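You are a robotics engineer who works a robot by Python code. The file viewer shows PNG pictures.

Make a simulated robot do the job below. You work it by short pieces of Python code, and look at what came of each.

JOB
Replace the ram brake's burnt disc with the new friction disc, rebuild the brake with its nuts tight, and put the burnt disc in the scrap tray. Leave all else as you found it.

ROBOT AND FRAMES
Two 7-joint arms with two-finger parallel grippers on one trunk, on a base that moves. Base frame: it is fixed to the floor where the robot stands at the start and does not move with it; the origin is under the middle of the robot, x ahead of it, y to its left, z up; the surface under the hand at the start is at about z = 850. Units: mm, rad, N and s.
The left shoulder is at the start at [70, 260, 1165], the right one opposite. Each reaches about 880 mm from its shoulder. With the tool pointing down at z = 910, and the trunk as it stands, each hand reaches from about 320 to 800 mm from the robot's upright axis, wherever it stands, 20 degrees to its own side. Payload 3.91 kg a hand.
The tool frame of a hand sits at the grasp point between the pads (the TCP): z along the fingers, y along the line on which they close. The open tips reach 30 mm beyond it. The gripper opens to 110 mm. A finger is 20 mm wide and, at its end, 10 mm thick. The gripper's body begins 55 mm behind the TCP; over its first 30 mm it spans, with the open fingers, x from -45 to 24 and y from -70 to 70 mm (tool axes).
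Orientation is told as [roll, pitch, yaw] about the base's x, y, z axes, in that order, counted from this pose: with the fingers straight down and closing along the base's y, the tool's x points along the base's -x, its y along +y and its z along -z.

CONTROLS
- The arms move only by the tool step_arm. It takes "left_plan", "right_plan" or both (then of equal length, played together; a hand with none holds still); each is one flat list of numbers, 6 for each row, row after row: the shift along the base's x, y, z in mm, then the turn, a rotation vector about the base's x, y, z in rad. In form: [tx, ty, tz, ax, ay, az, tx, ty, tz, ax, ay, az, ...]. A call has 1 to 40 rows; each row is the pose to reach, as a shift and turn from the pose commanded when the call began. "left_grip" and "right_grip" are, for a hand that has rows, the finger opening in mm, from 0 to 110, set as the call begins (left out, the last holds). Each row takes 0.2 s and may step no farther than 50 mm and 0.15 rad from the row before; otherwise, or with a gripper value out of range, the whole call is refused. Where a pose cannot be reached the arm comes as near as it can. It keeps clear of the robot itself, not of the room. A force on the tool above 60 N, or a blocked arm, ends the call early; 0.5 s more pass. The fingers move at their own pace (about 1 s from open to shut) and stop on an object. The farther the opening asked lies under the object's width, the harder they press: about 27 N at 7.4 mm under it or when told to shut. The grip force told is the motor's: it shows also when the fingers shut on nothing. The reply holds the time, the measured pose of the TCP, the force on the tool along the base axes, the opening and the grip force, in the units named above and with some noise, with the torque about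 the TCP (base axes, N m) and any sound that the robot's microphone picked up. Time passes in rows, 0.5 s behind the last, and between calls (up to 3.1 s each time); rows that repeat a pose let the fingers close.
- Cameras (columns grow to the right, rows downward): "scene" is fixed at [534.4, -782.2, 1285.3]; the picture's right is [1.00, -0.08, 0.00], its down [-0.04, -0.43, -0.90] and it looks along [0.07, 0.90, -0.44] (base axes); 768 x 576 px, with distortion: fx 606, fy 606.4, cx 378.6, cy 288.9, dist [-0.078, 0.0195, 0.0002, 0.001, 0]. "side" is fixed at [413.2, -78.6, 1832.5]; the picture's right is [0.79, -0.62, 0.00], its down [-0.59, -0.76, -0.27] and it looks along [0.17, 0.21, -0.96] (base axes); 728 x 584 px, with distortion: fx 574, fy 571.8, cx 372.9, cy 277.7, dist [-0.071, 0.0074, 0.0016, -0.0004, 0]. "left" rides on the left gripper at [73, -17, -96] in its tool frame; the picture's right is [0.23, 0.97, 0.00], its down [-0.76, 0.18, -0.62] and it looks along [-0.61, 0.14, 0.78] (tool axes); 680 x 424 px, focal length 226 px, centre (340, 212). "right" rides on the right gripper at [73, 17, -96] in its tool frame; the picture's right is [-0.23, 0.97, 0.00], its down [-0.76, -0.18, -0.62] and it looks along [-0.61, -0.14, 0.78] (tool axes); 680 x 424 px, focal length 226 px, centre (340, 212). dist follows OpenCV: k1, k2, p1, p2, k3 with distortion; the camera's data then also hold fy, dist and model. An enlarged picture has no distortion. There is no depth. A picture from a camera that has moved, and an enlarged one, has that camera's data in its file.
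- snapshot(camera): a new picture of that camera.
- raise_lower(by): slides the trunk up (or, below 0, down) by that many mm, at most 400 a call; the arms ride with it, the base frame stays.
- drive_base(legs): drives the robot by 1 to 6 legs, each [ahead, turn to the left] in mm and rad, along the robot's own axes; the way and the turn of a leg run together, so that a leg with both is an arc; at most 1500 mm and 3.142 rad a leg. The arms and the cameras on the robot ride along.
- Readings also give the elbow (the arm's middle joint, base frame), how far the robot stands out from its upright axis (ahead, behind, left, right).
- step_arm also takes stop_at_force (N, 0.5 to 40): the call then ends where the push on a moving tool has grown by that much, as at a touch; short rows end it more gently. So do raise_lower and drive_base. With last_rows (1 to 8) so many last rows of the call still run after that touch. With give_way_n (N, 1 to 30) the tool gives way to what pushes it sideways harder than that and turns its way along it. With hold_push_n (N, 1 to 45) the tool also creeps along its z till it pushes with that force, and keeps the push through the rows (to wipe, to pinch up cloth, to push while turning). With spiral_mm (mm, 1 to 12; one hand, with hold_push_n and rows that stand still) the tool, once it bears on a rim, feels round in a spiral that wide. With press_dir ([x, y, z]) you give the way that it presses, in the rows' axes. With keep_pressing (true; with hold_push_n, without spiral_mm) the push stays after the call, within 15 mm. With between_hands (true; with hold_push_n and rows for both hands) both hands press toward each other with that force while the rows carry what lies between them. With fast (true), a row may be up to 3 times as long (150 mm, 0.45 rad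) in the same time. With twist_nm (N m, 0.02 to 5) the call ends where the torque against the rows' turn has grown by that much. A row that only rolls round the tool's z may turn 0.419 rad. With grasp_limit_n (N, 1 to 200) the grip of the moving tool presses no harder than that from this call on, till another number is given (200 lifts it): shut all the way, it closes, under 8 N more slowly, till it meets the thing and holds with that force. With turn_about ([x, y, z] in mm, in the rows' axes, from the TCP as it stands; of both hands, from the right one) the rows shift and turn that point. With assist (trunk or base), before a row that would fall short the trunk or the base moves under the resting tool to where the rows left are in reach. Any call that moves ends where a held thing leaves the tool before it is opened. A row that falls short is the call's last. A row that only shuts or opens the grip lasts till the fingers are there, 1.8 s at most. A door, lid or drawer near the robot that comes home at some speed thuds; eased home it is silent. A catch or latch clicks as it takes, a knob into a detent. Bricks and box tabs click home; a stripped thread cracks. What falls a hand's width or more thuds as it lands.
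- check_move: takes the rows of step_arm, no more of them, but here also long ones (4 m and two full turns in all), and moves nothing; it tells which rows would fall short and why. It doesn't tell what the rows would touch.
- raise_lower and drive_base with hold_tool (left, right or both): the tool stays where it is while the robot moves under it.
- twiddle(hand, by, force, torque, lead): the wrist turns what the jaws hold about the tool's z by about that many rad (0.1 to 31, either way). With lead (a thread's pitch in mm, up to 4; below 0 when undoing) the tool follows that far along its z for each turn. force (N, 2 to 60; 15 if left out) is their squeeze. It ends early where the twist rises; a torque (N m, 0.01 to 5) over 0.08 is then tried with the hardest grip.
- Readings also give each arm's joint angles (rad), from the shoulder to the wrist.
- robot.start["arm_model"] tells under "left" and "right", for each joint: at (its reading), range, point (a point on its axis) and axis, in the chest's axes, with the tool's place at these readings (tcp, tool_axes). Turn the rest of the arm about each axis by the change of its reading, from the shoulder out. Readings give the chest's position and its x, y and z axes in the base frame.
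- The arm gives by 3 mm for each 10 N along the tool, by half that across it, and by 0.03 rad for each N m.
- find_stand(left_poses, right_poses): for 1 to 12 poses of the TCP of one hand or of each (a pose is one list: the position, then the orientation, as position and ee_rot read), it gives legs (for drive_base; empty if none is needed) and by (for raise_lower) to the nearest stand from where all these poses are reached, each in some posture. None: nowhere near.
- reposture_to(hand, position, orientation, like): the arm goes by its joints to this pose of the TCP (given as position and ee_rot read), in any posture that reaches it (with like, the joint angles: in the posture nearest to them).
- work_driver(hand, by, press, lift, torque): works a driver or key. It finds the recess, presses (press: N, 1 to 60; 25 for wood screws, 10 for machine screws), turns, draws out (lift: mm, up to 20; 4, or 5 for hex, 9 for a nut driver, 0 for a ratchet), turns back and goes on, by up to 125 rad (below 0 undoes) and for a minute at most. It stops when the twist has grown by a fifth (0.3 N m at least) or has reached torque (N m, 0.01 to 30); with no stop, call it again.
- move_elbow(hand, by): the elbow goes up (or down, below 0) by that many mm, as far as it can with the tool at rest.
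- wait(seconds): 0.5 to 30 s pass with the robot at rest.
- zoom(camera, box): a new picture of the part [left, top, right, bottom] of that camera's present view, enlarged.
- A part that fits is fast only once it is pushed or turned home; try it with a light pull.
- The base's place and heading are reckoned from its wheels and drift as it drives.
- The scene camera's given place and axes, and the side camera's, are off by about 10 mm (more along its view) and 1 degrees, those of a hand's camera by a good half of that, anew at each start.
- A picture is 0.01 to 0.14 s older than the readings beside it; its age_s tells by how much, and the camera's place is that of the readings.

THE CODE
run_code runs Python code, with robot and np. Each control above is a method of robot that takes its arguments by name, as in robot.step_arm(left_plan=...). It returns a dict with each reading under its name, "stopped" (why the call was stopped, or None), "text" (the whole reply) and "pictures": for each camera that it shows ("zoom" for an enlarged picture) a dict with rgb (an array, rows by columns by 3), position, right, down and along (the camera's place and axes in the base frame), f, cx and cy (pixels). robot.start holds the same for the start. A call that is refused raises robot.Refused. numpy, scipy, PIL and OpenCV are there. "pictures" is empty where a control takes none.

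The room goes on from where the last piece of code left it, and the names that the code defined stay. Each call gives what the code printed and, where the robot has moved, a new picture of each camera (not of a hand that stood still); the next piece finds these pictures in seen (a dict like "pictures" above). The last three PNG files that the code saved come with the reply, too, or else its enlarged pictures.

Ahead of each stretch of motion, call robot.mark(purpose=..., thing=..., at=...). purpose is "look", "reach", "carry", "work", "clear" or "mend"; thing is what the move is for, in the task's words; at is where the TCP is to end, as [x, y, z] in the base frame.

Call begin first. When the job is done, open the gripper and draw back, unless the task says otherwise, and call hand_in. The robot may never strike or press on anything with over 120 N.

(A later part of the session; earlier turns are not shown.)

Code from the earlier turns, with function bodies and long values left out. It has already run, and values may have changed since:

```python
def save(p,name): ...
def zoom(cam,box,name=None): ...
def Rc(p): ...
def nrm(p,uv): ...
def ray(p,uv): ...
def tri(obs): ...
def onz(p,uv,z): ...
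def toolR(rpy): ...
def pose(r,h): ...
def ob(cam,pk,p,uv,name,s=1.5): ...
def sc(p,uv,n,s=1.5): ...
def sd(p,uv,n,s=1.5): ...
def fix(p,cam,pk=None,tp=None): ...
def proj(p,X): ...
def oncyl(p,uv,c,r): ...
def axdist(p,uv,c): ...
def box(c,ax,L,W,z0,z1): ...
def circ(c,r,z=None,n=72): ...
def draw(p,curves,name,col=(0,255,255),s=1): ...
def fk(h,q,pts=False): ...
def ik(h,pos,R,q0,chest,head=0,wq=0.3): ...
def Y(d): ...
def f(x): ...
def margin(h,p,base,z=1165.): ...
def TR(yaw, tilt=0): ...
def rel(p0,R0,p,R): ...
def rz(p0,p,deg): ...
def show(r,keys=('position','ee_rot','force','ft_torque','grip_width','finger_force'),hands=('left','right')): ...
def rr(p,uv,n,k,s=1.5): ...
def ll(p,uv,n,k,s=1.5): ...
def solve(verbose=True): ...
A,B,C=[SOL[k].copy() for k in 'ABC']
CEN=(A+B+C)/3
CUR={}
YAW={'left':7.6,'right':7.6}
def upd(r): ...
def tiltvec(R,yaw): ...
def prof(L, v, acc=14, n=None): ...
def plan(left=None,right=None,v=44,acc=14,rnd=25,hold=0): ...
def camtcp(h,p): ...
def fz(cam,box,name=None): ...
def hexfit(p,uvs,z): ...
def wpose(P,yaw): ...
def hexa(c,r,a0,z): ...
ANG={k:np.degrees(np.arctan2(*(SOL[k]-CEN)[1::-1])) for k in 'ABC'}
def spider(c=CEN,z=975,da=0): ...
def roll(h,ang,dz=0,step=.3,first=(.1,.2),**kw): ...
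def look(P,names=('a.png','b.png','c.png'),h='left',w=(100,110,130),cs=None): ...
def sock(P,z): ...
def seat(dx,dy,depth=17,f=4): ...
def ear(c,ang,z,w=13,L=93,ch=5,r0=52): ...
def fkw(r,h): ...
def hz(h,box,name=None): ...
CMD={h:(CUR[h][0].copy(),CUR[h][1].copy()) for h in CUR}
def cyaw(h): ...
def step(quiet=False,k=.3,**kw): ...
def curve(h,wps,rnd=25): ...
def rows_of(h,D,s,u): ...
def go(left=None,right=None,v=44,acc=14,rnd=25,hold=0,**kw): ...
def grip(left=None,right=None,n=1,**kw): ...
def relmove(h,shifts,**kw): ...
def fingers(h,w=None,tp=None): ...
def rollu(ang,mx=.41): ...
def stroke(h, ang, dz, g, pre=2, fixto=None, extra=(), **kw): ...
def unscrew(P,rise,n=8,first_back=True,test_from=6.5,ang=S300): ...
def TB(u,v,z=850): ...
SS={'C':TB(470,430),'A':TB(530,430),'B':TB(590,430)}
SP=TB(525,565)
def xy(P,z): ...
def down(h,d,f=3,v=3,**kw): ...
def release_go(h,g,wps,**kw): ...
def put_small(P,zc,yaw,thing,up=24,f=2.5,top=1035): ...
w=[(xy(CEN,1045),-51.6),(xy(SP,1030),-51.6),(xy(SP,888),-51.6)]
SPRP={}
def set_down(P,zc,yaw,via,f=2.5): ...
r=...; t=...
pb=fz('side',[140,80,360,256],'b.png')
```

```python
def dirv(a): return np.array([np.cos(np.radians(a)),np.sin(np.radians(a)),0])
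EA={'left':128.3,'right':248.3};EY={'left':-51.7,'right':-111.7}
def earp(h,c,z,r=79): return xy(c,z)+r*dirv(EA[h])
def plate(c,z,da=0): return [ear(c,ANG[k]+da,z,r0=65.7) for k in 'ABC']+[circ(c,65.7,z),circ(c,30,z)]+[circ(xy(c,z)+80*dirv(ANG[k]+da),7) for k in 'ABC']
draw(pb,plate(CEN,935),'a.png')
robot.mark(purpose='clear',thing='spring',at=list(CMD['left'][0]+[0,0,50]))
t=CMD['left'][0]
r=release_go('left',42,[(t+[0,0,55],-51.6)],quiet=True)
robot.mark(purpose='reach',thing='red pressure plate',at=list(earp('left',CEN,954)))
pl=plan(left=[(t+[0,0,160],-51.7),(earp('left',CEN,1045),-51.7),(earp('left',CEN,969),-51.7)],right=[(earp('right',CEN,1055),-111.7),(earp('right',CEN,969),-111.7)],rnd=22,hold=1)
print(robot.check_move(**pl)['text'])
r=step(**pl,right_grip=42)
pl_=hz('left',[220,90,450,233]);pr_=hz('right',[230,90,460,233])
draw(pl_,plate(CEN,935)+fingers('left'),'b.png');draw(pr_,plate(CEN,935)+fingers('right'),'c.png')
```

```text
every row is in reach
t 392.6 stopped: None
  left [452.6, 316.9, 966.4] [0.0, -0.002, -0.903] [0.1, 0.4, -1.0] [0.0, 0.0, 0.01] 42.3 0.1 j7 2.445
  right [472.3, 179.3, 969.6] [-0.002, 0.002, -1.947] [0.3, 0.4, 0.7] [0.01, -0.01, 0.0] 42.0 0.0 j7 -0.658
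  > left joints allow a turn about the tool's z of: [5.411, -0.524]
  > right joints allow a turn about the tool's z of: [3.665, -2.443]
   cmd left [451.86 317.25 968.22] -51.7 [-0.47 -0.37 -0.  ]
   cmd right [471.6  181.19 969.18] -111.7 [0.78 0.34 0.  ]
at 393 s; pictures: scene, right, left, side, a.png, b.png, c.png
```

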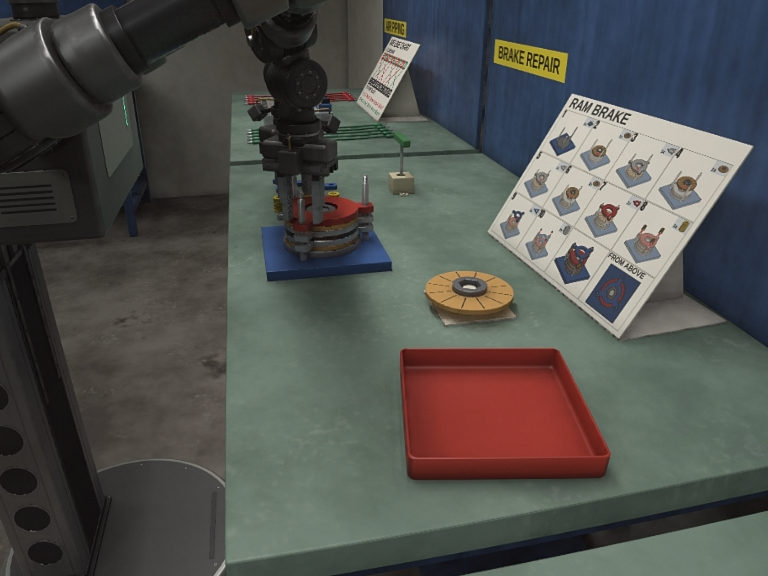

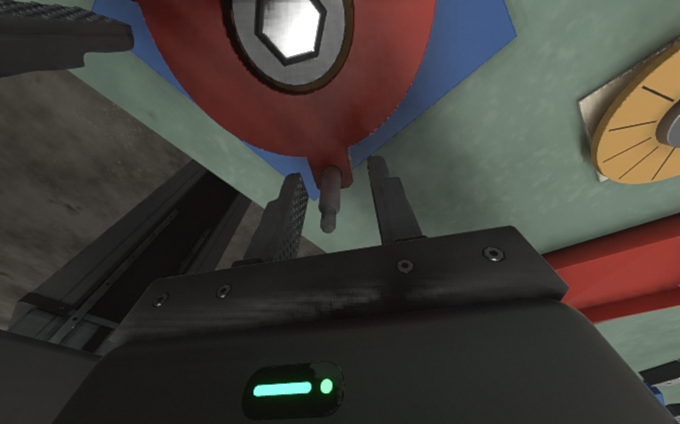

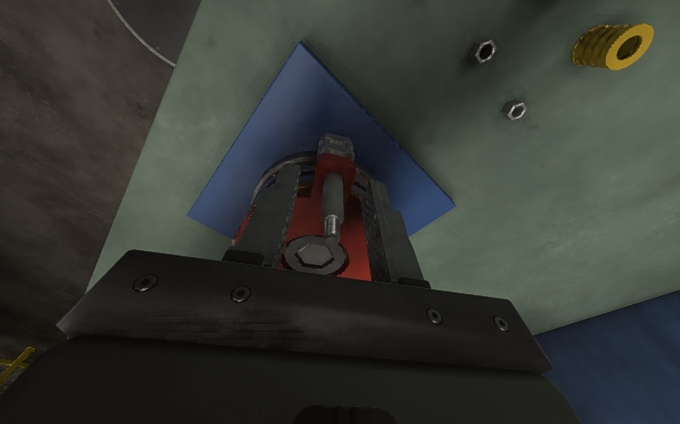

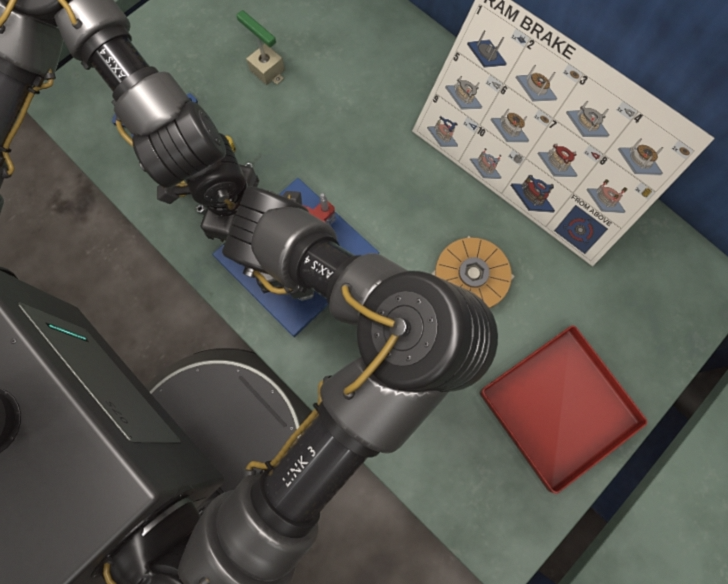

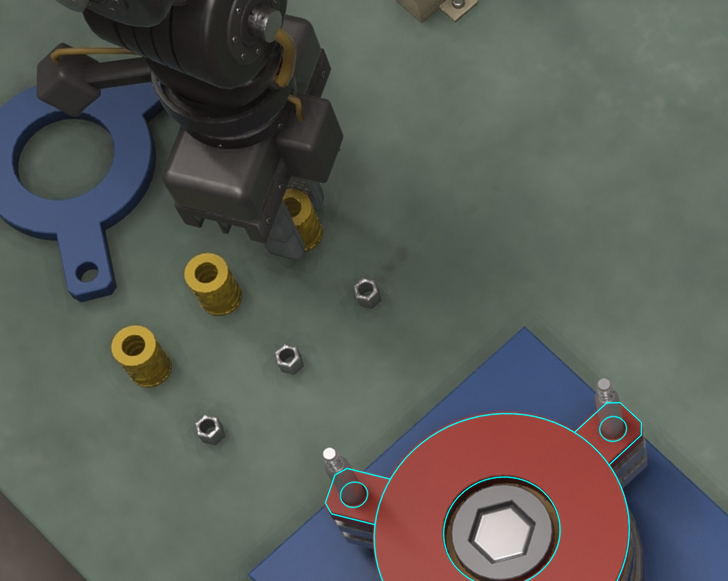

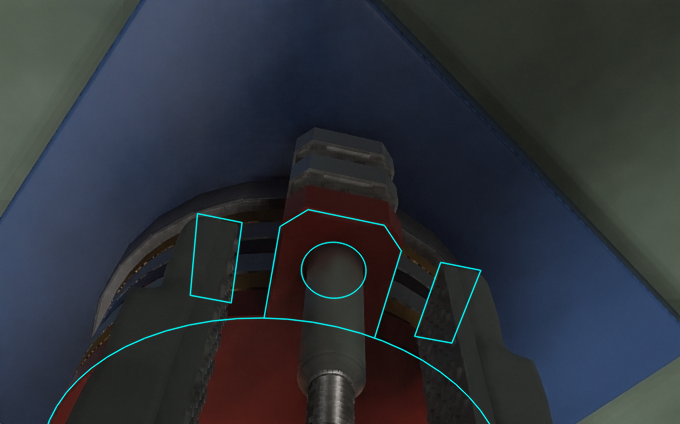

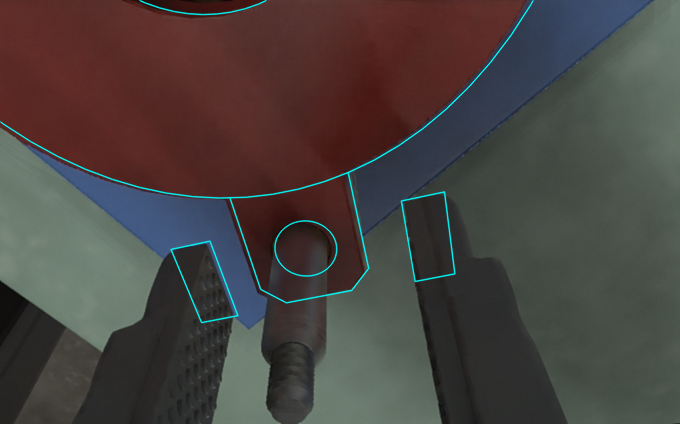

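```python
CMD['right']=(np.array([471.9,180.4,969.3]),CMD['right'][1]);CMD['left']=(np.array([452,317.2,967.7]),CMD['left'][1])
r=go(left=[(earp('left',CEN,953.6),-51.7)],right=[(earp('right',CEN,953.6),-111.7)],v=5,acc=3,stop_at_force=5)
assert not r['stopped']
print(earp('left',CEN,953.6),earp('right',CEN,953.6))
if max(abs(CUR[h][0][2]-953.6) for h in CUR)<1.6:
    r=grip(left=0,right=0)
pl_=hz('left',[220,90,450,233]);pr_=hz('right',[230,90,460,233]);pa=fz('scene',[265,180,385,270])
draw(pl_,plate(CEN,935)+fingers('left'),'b.png');draw(pr_,plate(CEN,935)+fingers('right'),'c.png');draw(pa,[],'a.png')
```

```text
t 394.0 stopped: None
  left [451.4, 317.5, 951.7] [0.0, -0.002, -0.903] [0.3, -0.2, 0.5] [0.02, 0.0, -0.01] 42.3 0.0 j7 2.443
  right [470.6, 183.1, 951.9] [-0.002, 0.002, -1.947] [-0.3, 0.4, 0.8] [0.0, -0.01, 0.01] 42.0 0.0 j7 -0.656
  > left joints allow a turn about the tool's z of: [5.411, -0.524]
  > right joints allow a turn about the tool's z of: [3.665, -2.443]
   cmd left [451.5  317.43 953.03] -51.7 [-0.47 -0.37 -0.  ]
   cmd right [471.09 182.33 953.09] -111.7 [0.78 0.34 0.  ]
[451.54 317.39 953.6 ] [471.29 181.99 953.6 ]
at 394 s; pictures: scene, right, left, side, b.png, c.png, a.png
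```

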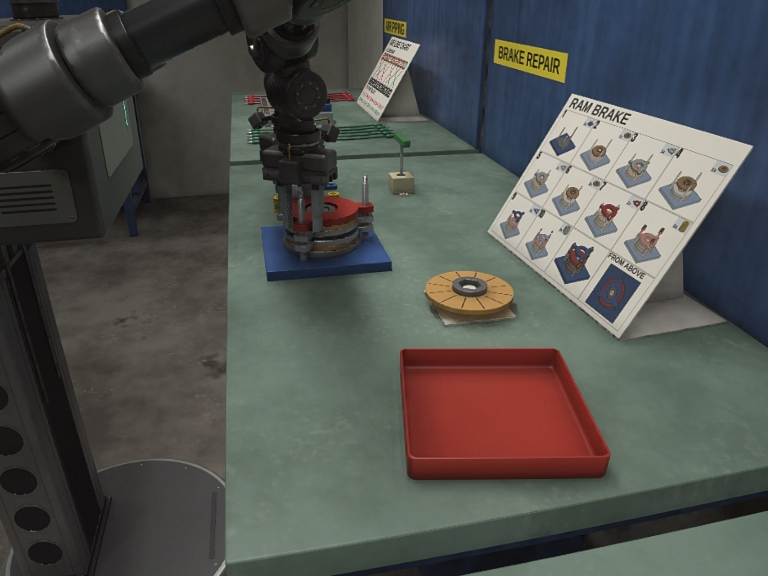

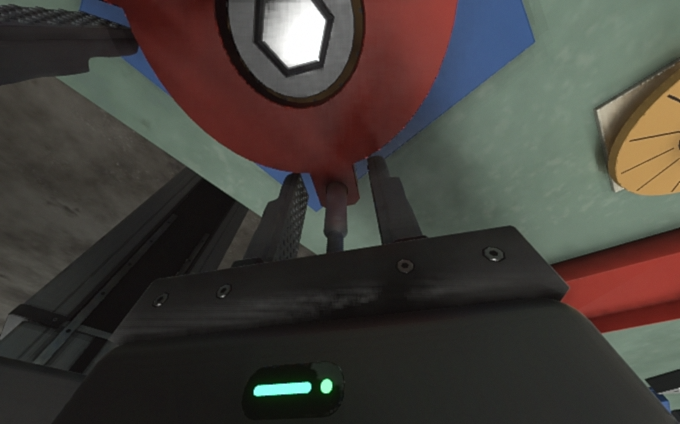

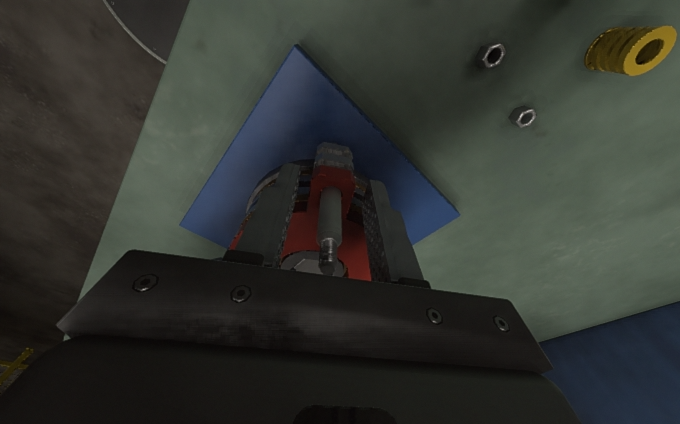

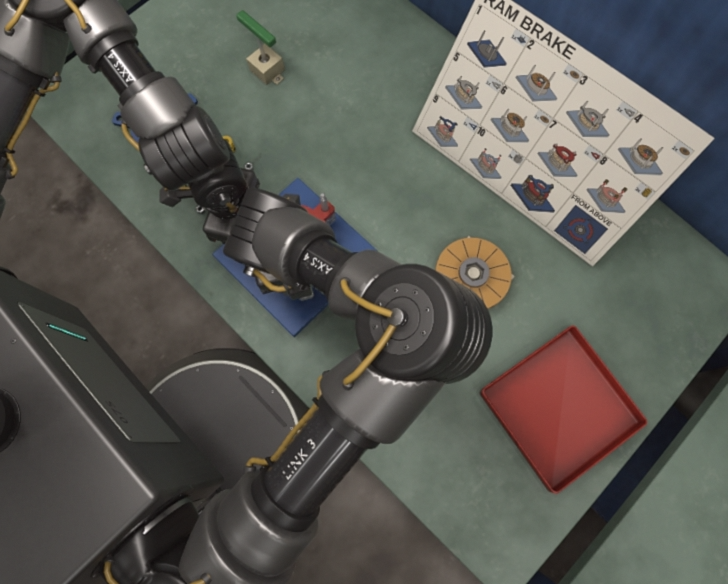

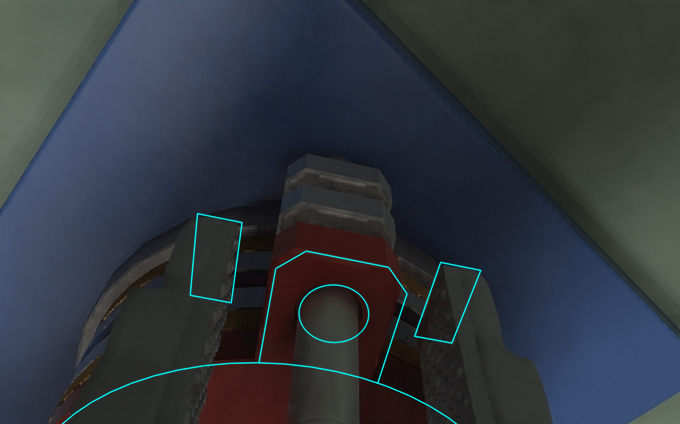

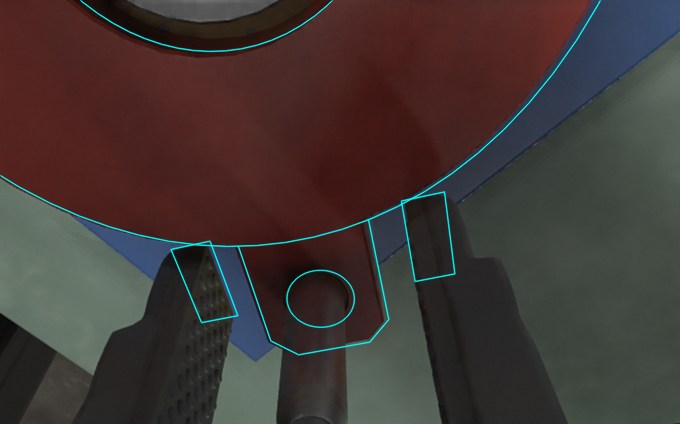

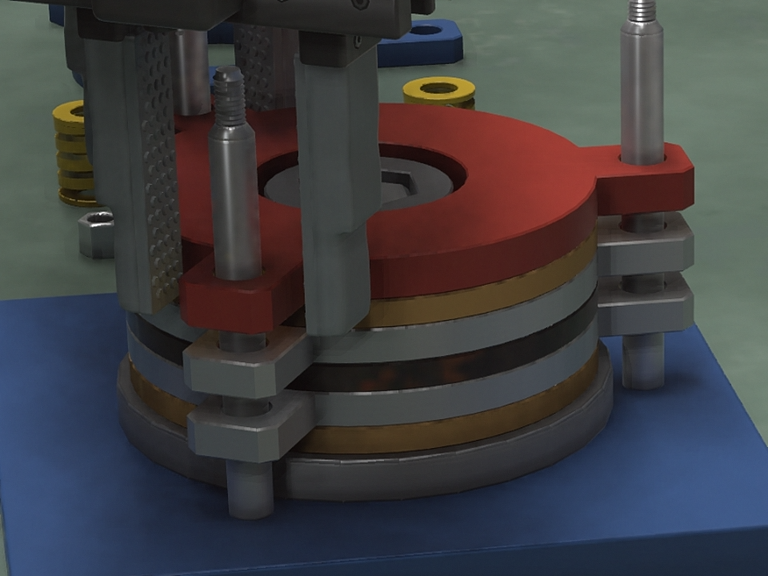

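```python
r=grip(left=0,right=0)
def both(wps,v=20,acc=6,rnd=25,hold=0,**kw):
    # the same shifts for both hands; wps are shifts from the present commanded pose
    h='left';t0=CMD[h][0];y=cyaw(h);tv=tiltvec(CMD[h][1],y)
    pl=plan(left=[(t0+np.array(w,float),y,tv) for w in wps],v=v,acc=acc,rnd=rnd,hold=hold)
    rows=np.array(pl['left_plan']).reshape(-1,6);rows[:,3:]=0;rows=[float(x) for x in rows.ravel()]
    return step(left_plan=rows,right_plan=rows,k=0,**kw)
PICK={'red':{h:CUR[h][0].copy() for h in CUR}}
robot.mark(purpose='carry',thing='red pressure plate',at=list(earp('left',TB(750,178),880)))
r=both([(0,0,20)],v=6,acc=2.5,hold=1)
dz=np.mean([CUR[h][0][2]-PICK['red'][h][2] for h in CUR]);print(dz)
pa=fz('scene',[265,170,385,260]);draw(pa,plate(CEN,935+dz),'a.png')
```

```text
t 395.2 stopped: None
  left [451.4, 317.1, 951.5] [0.003, 0.005, -0.906] [-0.2, -1.2, 0.2] [0.08, 0.1, -0.01] 25.5 27.1 j7 2.445
  right [470.4, 183.3, 951.6] [0.0, 0.0, -1.947] [-0.9, -0.4, 0.7] [0.01, 0.01, 0.03] 25.9 27.6 j7 -0.656
  > left joints allow a turn about the tool's z of: [5.411, -0.524]
  > right joints allow a turn about the tool's z of: [3.665, -2.443]
   cmd left [451.5  317.43 953.03] -51.7 [-0.47 -0.37 -0.  ]
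   cmd right [470.88 182.62 952.64] -111.6 [0.55 0.24 0.  ]
t 396.7 stopped: None
  left [452.1, 317.7, 971.7] [-0.005, 0.009, -0.905] [-1.6, -3.6, -8.2] [-0.09, 0.14, -0.04] 25.5 27.4 j7 2.44
  right [472.1, 182.5, 971.5] [-0.008, -0.002, -1.952] [4.0, 0.8, -5.6] [0.15, 0.25, -0.03] 25.9 27.0 j7 -0.653
  > left joints allow a turn about the tool's z of: [5.411, -0.524]
  > right joints allow a turn about the tool's z of: [3.665, -2.443]
   cmd left [451.5  317.43 973.03] -51.7 [-0.47 -0.37 -0.  ]
   cmd right [470.88 182.62 972.64] -111.6 [0.55 0.24 0.  ]
20.05000000000001
at 397 s; pictures: scene, right, left, side, a.png
```

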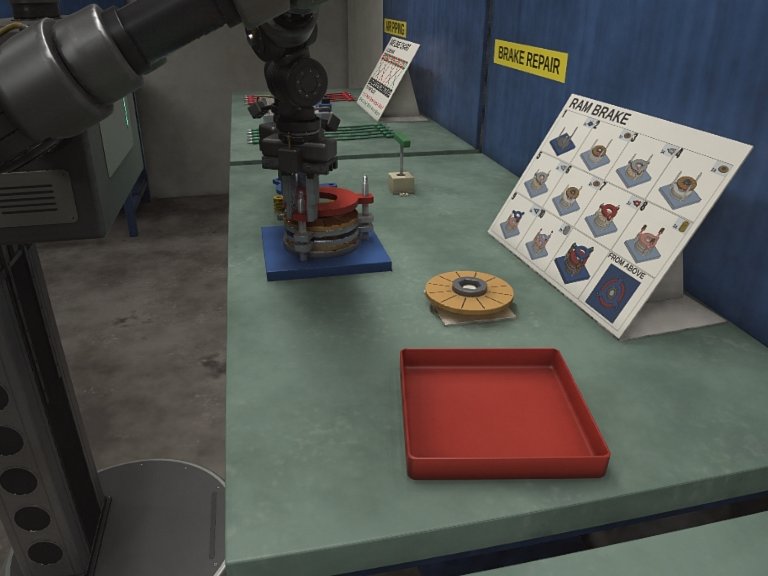

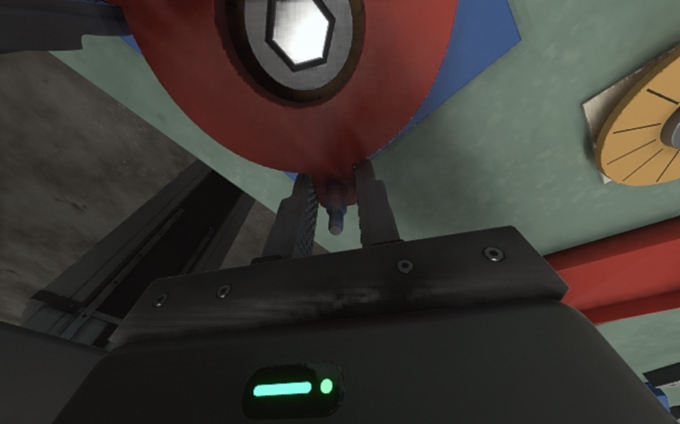

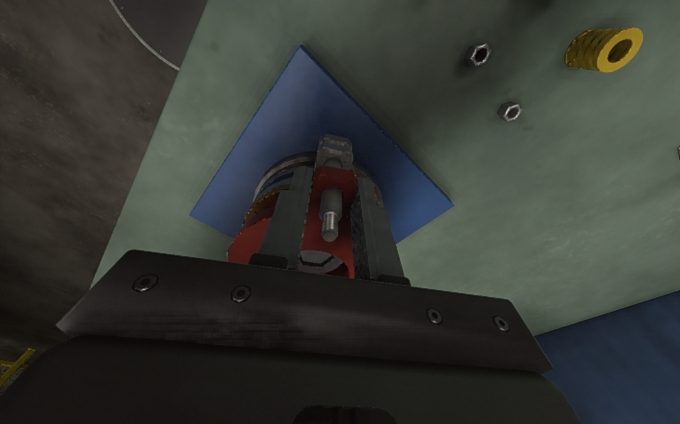

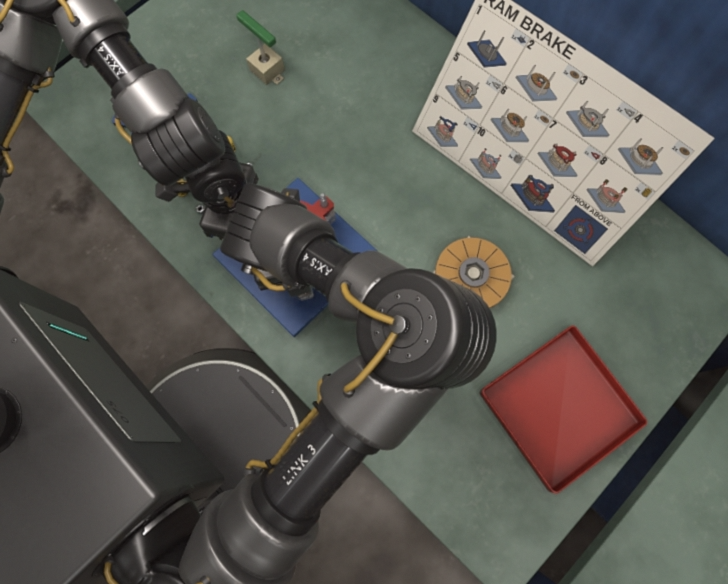

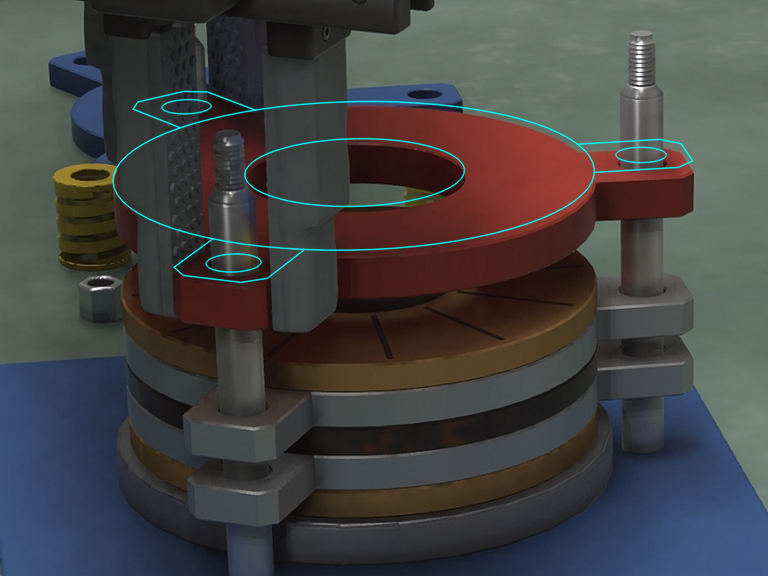

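```python
r=both([(0,0,66)],v=10,acc=3)
dz=np.mean([CUR[h][0][2]-PICK['red'][h][2] for h in CUR]);print(dz)
pa=fz('scene',[265,135,385,225]);draw(pa,plate(CEN,935+dz),'a.png')
```

```text
t 399.2 stopped: None
  left [450.7, 318.7, 1039.5] [-0.002, 0.009, -0.903] [-0.4, -1.9, -6.2] [0.04, 0.2, 0.01] 25.5 26.9 j7 2.431
  right [471.7, 183.9, 1037.6] [-0.012, 0.005, -1.946] [0.0, 1.4, -3.9] [0.16, 0.3, 0.05] 25.9 26.9 j7 -0.675
  > left joints allow a turn about the tool's z of: [5.411, -0.524]
  > right joints allow a turn about the tool's z of: [3.665, -2.443]
   cmd left [ 451.5   317.43 1039.03] -51.7 [-0.47 -0.37 -0.  ]
   cmd right [ 470.88  182.62 1038.64] -111.6 [0.55 0.24 0.  ]
86.99999999999994
at 399 s; pictures: scene, right, left, side, a.png
```

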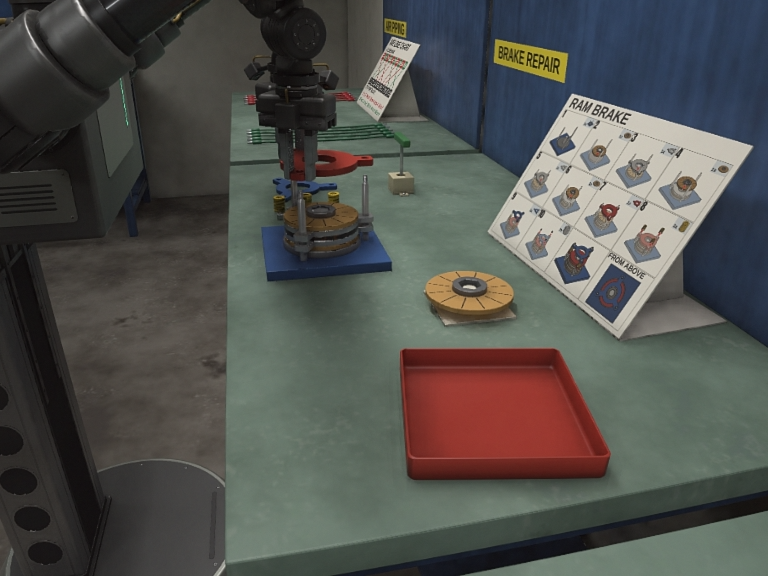

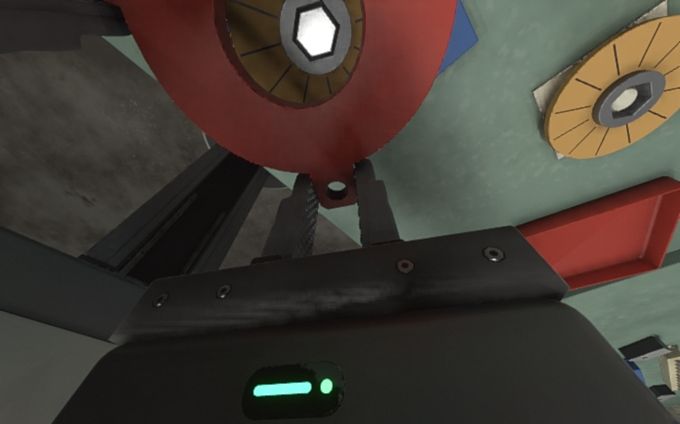

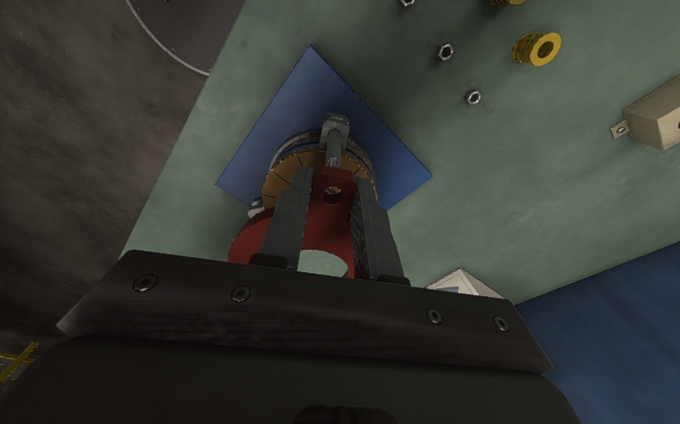

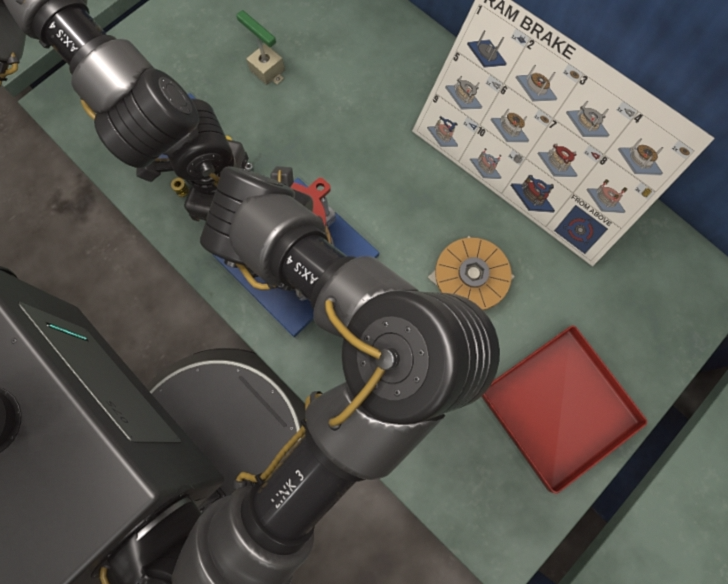

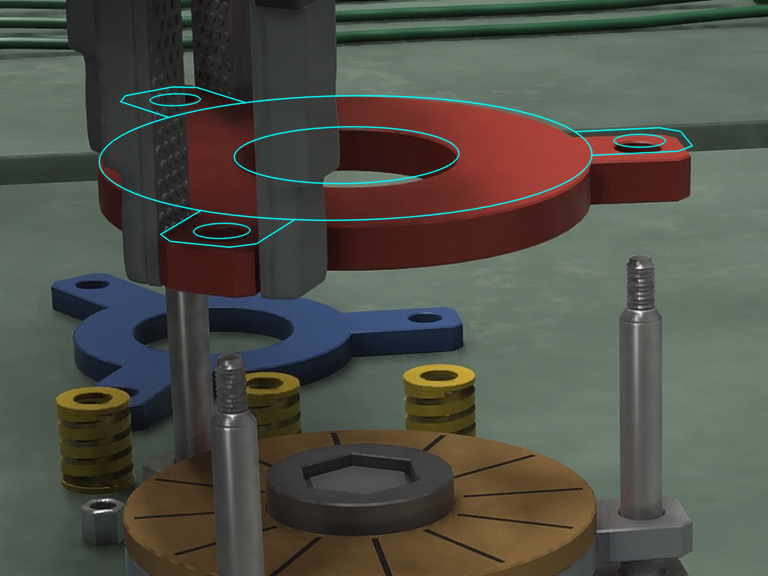

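```python
LP=TB(750,178);dL=LP-xy(CEN,850);print(LP,dL)
r=both([(dL[0],dL[1],0),(dL[0],dL[1],888-1038.8)],v=22,acc=5,rnd=40)
assert not r['stopped']
r=both([(0,0,-12)],v=2.2,acc=2,stop_at_force=4)
pa=fz('scene',[380,170,520,275]);draw(pa,plate(LP,862),'a.png')
pl_=hz('left',[220,90,450,233]);pr_=hz('right',[130,0,560,268])
draw(pl_,plate(LP,862),'b.png');draw(pr_,plate(LP,862),'c.png')
```

```text
[715.95 285.65 850.  ] [215.45  30.26   0.  ]
t 403.9 stopped: None
  left [666.4, 346.8, 889.8] [-0.002, 0.005, -0.897] [1.7, -4.4, -7.4] [-0.05, 0.16, 0.04] 25.5 27.0 j7 1.71
  right [688.0, 212.2, 888.5] [-0.01, 0.007, -1.948] [-1.3, 3.0, -3.8] [0.21, 0.34, 0.09] 25.9 26.1 j7 -1.428
  > left joints allow a turn about the tool's z of: [4.887, -1.396]
  > right joints allow a turn about the tool's z of: [4.712, -1.745]
   cmd left [666.95 347.68 888.23] -51.7 [-0.47 -0.37 -0.  ]
   cmd right [686.33 212.88 887.84] -111.6 [0.55 0.24 0.  ]
t 405.7 stopped: stopped in row 6 (left hand): the force on the tool changed by as much as was asked; the commanded pose now lies on the row's line, as far along as the tool got
  left [666.9, 348.8, 881.6] [0.0, 0.004, -0.901] [0.1, 0.2, -6.8] [0.1, -0.02, 0.01] 25.5 26.9 j7 1.721
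  right [686.9, 213.6, 879.6] [-0.007, 0.006, -1.949] [0.2, 0.1, -2.6] [0.03, 0.31, 0.03] 25.9 26.7 j7 -1.422
  > left joints allow a turn about the tool's z of: [4.887, -1.396]
  > right joints allow a turn about the tool's z of: [4.712, -1.745]
  > stopped in row 6 (left hand): the force on the tool changed by as much as was asked; the commanded pose now lies on the row's line, as far along as the tool got
   cmd left [666.95 347.68 881.58] -51.7 [-0.47 -0.37 -0.  ]
   cmd right [686.33 212.88 879.58] -111.6 [0.55 0.24 0.  ]
at 406 s; pictures: scene, right, left, side, a.png, b.png, c.png
```

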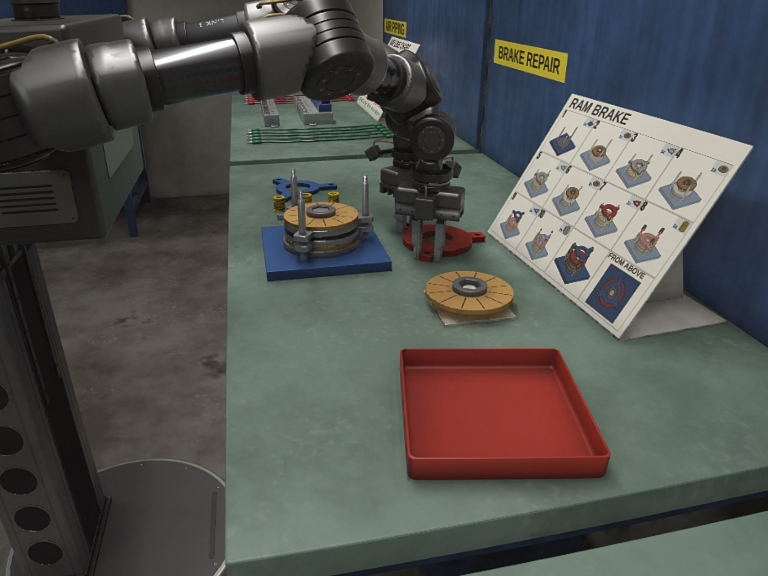

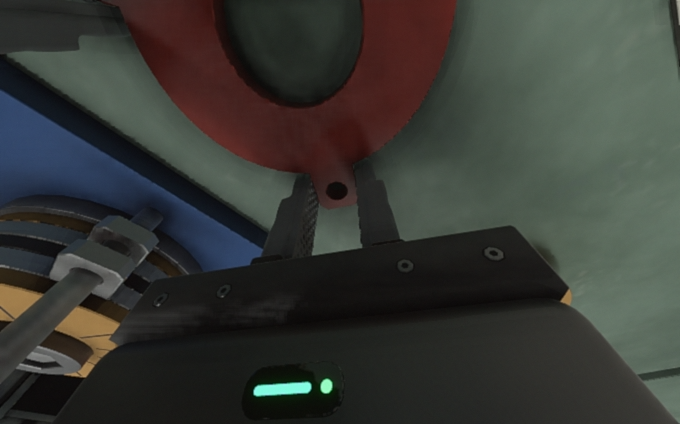

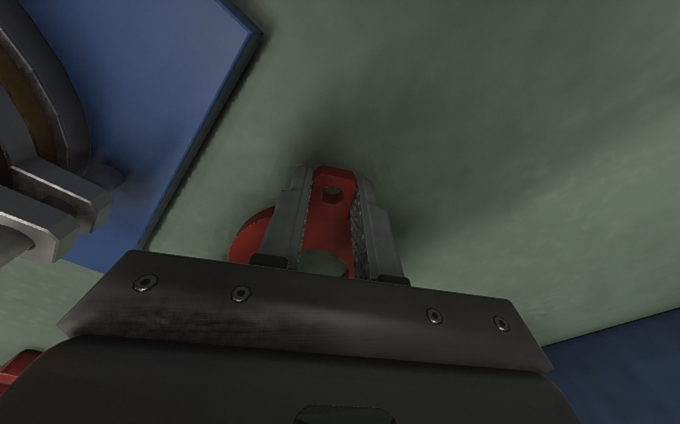

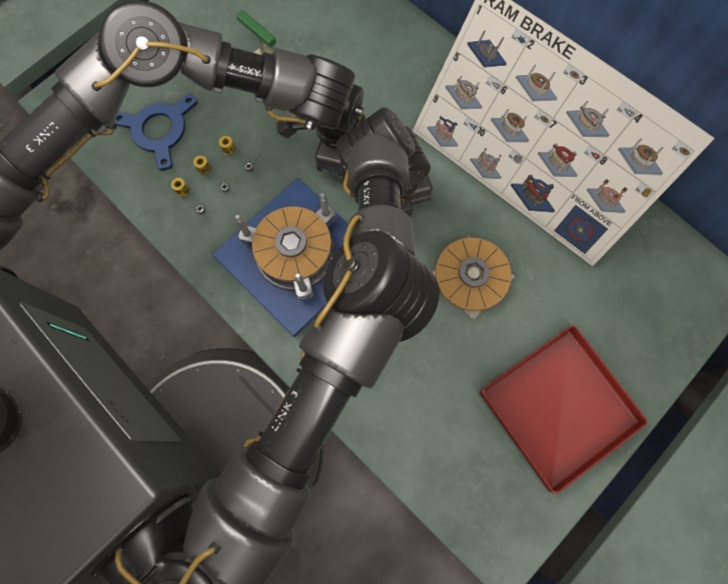

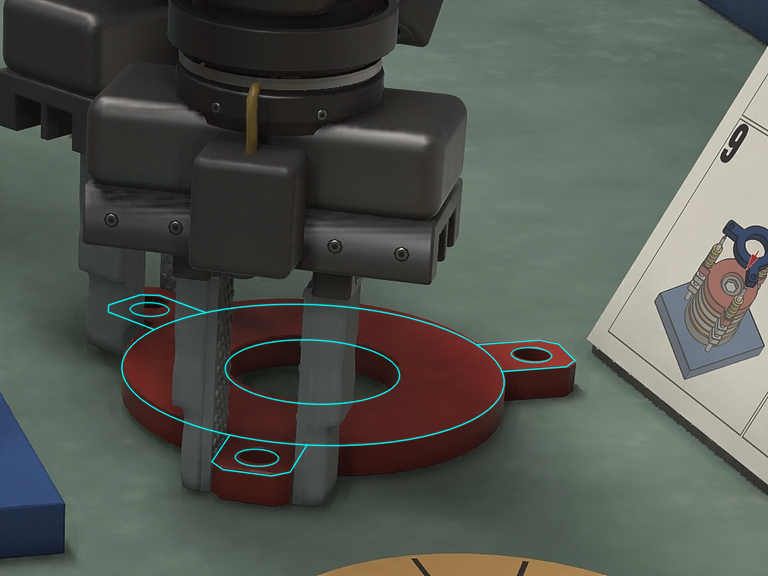

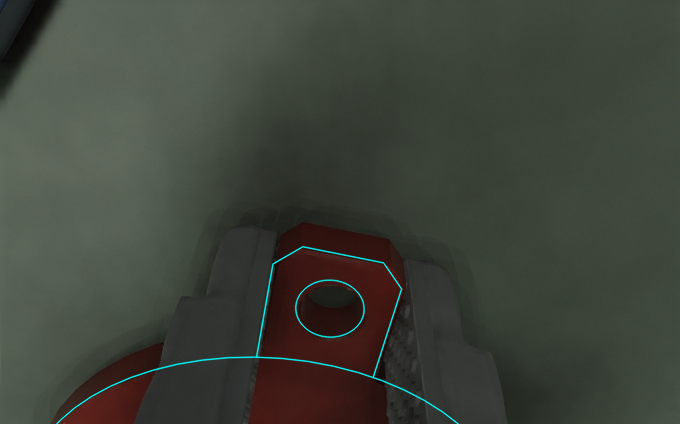

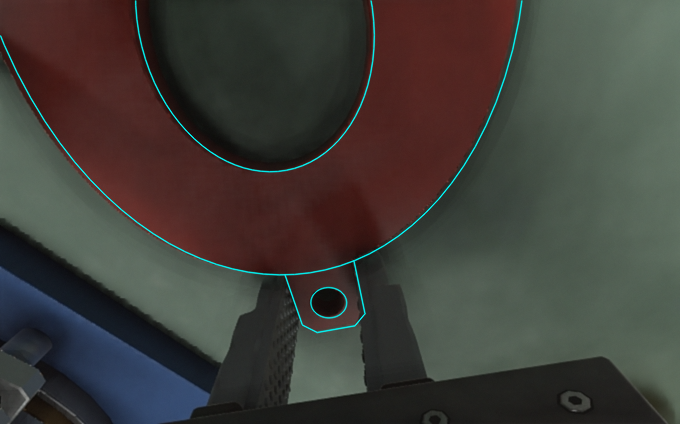

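```python
PUT={'red':{h:CUR[h][0].copy() for h in CUR}}
robot.mark(purpose='clear',thing='red pressure plate',at=list(CMD['left'][0]+[0,0,40]))
tl,tr=CMD['left'][0],CMD['right'][0]
pl=plan(left=[(tl+[0,0,40],-51.7)],right=[(tr+[0,0,40],-111.7)])
for h in ('left','right'): pl[h+'_plan']=[0.]*18+pl[h+'_plan']
r=step(**pl,left_grip=42,right_grip=42,quiet=True)
robot.mark(purpose='reach',thing='top friction disc',at=list(xy(CEN,953.5)))
WAITL=np.array([490,450,1040.])
pl=plan(left=[(xy(tl,1045),-51.7),(WAITL,-51.7)],right=[(xy(tr,1050),-111.7),(xy(CEN,1050),-111.7),(xy(CEN,967),-111.7)],rnd=25,hold=1)
print(robot.check_move(**pl)['text'])
r=step(**pl,right_grip=66)
def disc(c,z,a=38.4): return [circ(c,65.7,z),circ(c,26,z+9),hexa(c,18,a,z+9)]
pa,pb,pc=look(xy(CEN,930),h='right',cs=disc(CEN,923.3)+fingers('right'),w=(130,130,300),names=('a.png',None,'c.png'))
pb=fz('scene',[380,190,520,295]);draw(pb,plate(LP,862),'b.png')
```

```text
every row is in reach
t 411.5 stopped: None
  left [491.7, 448.5, 1039.5] [0.0, 0.004, -0.901] [0.5, 0.3, -0.2] [0.01, 0.02, 0.01] 42.0 0.1 j7 2.004
  right [498.4, 256.2, 968.9] [-0.002, -0.001, -1.951] [-0.6, -0.2, 0.0] [0.02, -0.01, -0.01] 65.7 0.0 j7 -0.787
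  > left joints allow a turn about the tool's z of: [5.061, -0.873]
  > right joints allow a turn about the tool's z of: [3.84, -2.443]
   cmd left [ 490.51  449.55 1039.85] -51.7 [0.94 0.74 0.  ]
   cmd right [499.87 255.64 967.57] -111.7 [-0.06  0.67 -0.  ]
at 412 s; pictures: scene, right, left, side, a.png, c.png, b.png
```

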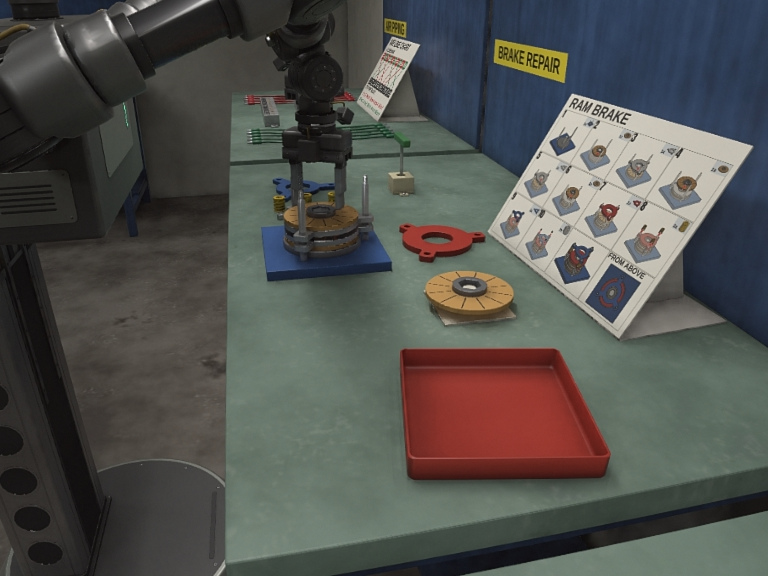

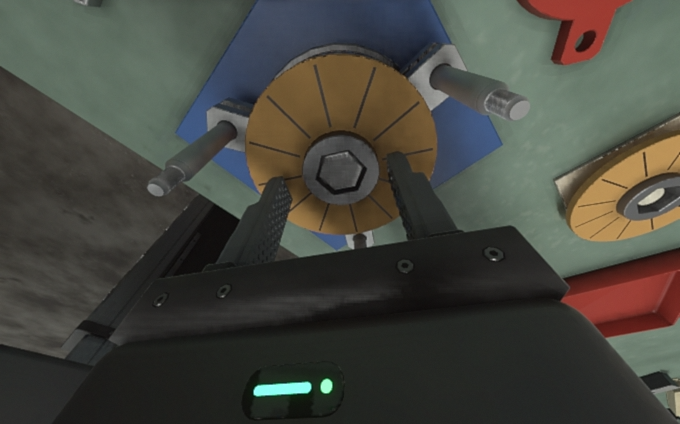

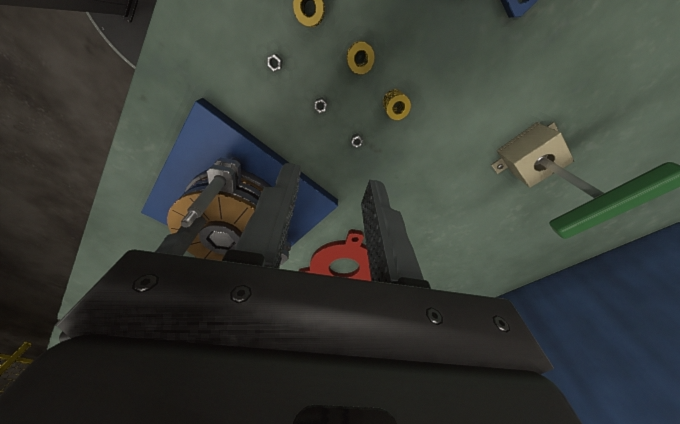

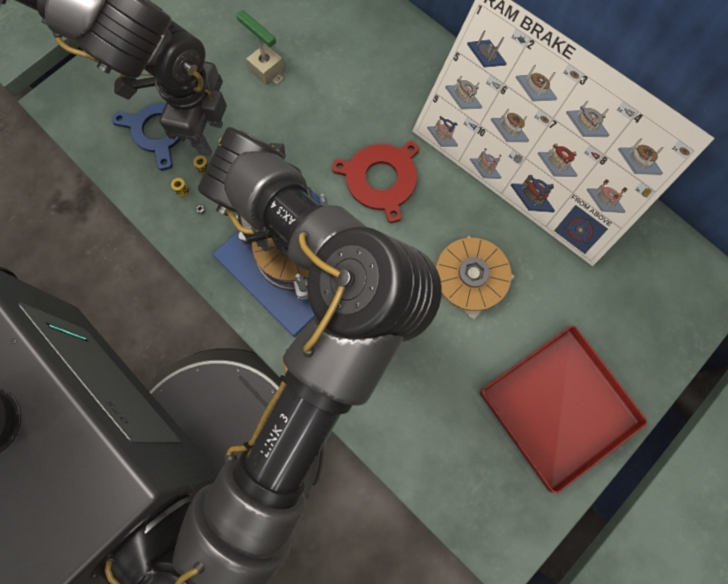

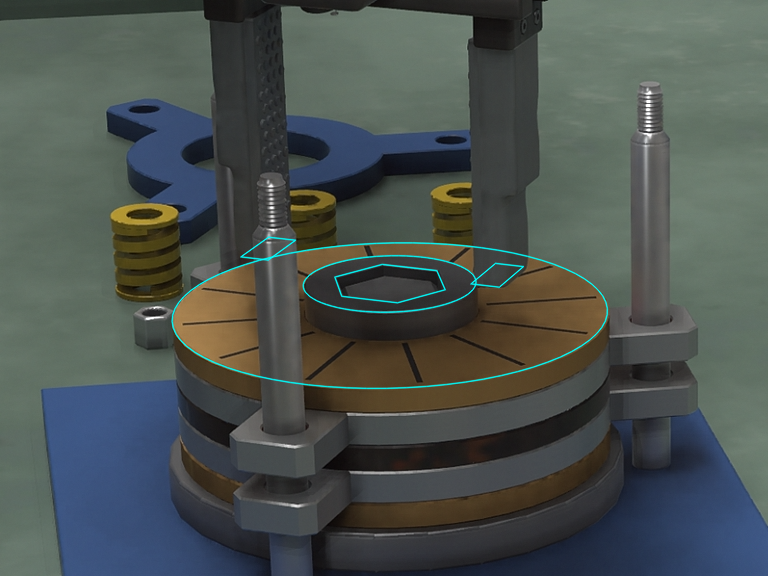

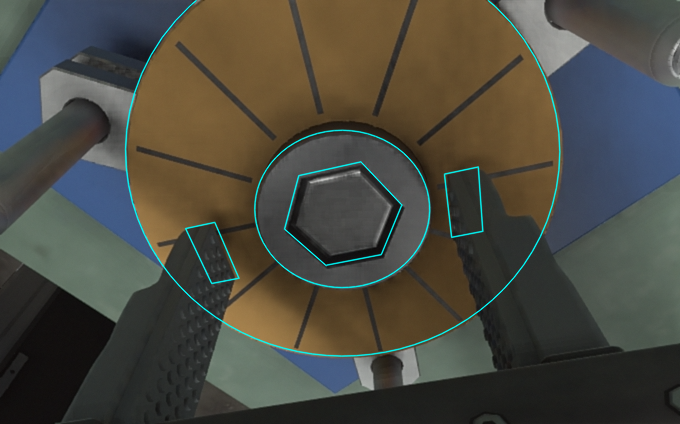

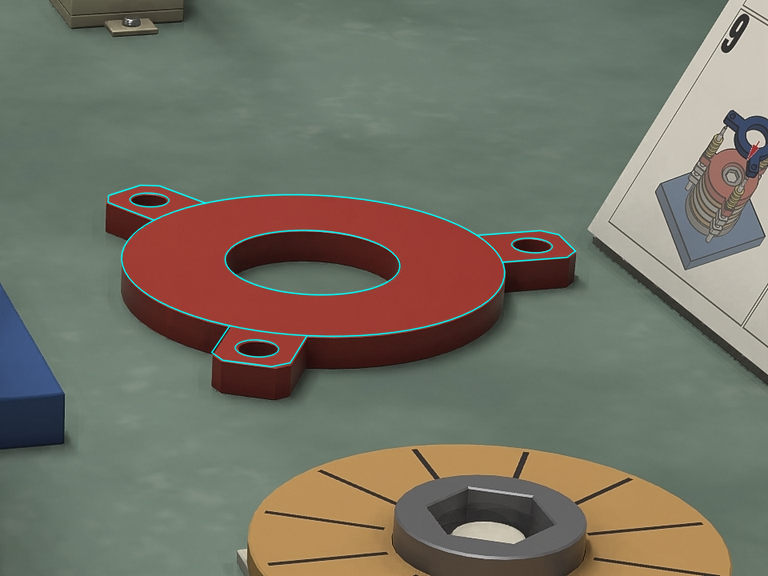

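```python
CMD['right']=(np.array([499.4,255.8,968.]),CMD['right'][1])
r=go(right=[(xy(CEN,962),-111.7),(xy(CEN,950),-111.7)],v=3,acc=2,rnd=2,stop_at_force=3)
r=grip(right=0)
PICK['disc1']=CUR['right'][0].copy()
robot.mark(purpose='carry',thing='top friction disc',at=list(xy(LP,900)))
r=go(right=[(xy(CEN,985),-111.7)],v=8,acc=2.5)
dz=CUR['right'][0][2]-PICK['disc1'][2]
pa,pb,pc=look(xy(CEN,940),h='right',cs=disc(CUR['right'][0],923.3+dz),w=(130,130,300),names=('a.png',None,'c.png'))
```

```text
t 413.7 stopped: stopped in row 8 (right hand): the force on the tool changed by as much as was asked; the commanded pose now lies on the row's line, as far along as the tool got
  right [501.1, 255.1, 954.4] [0.0, -0.001, -1.951] [0.1, -0.5, 0.6] [-0.03, -0.03, -0.01] 65.7 0.0 j7 -0.799
  > right joints allow a turn about the tool's z of: [3.84, -2.443]
  > stopped in row 8 (right hand): the force on the tool changed by as much as was asked; the commanded pose now lies on the row's line, as far along as the tool got
   cmd right [500.68 255.31 954.39] -111.7 [-0.28  0.11 -0.  ]
t 414.9 stopped: None
  right [500.6, 255.8, 955.1] [-0.003, -0.001, -1.945] [-2.1, 1.8, 0.1] [-0.01, 0.01, 0.02] 51.5 26.7 j7 -0.799
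  > right joints allow a turn about the tool's z of: [3.84, -2.443]
   cmd right [500.68 255.31 954.39] -111.7 [-0.28  0.11 -0.  ]
t 416.4 stopped: None
  right [501.0, 254.0, 983.9] [-0.003, -0.001, -1.947] [0.7, 0.3, -4.0] [0.02, 0.0, 0.02] 51.5 27.5 j7 -0.805
  > right joints allow a turn about the tool's z of: [3.84, -2.443]
   cmd right [500.65 254.98 985.  ] -111.7 [ 0.05  0.95 -0.  ]
at 416 s; pictures: scene, right, side, a.png, c.png
```

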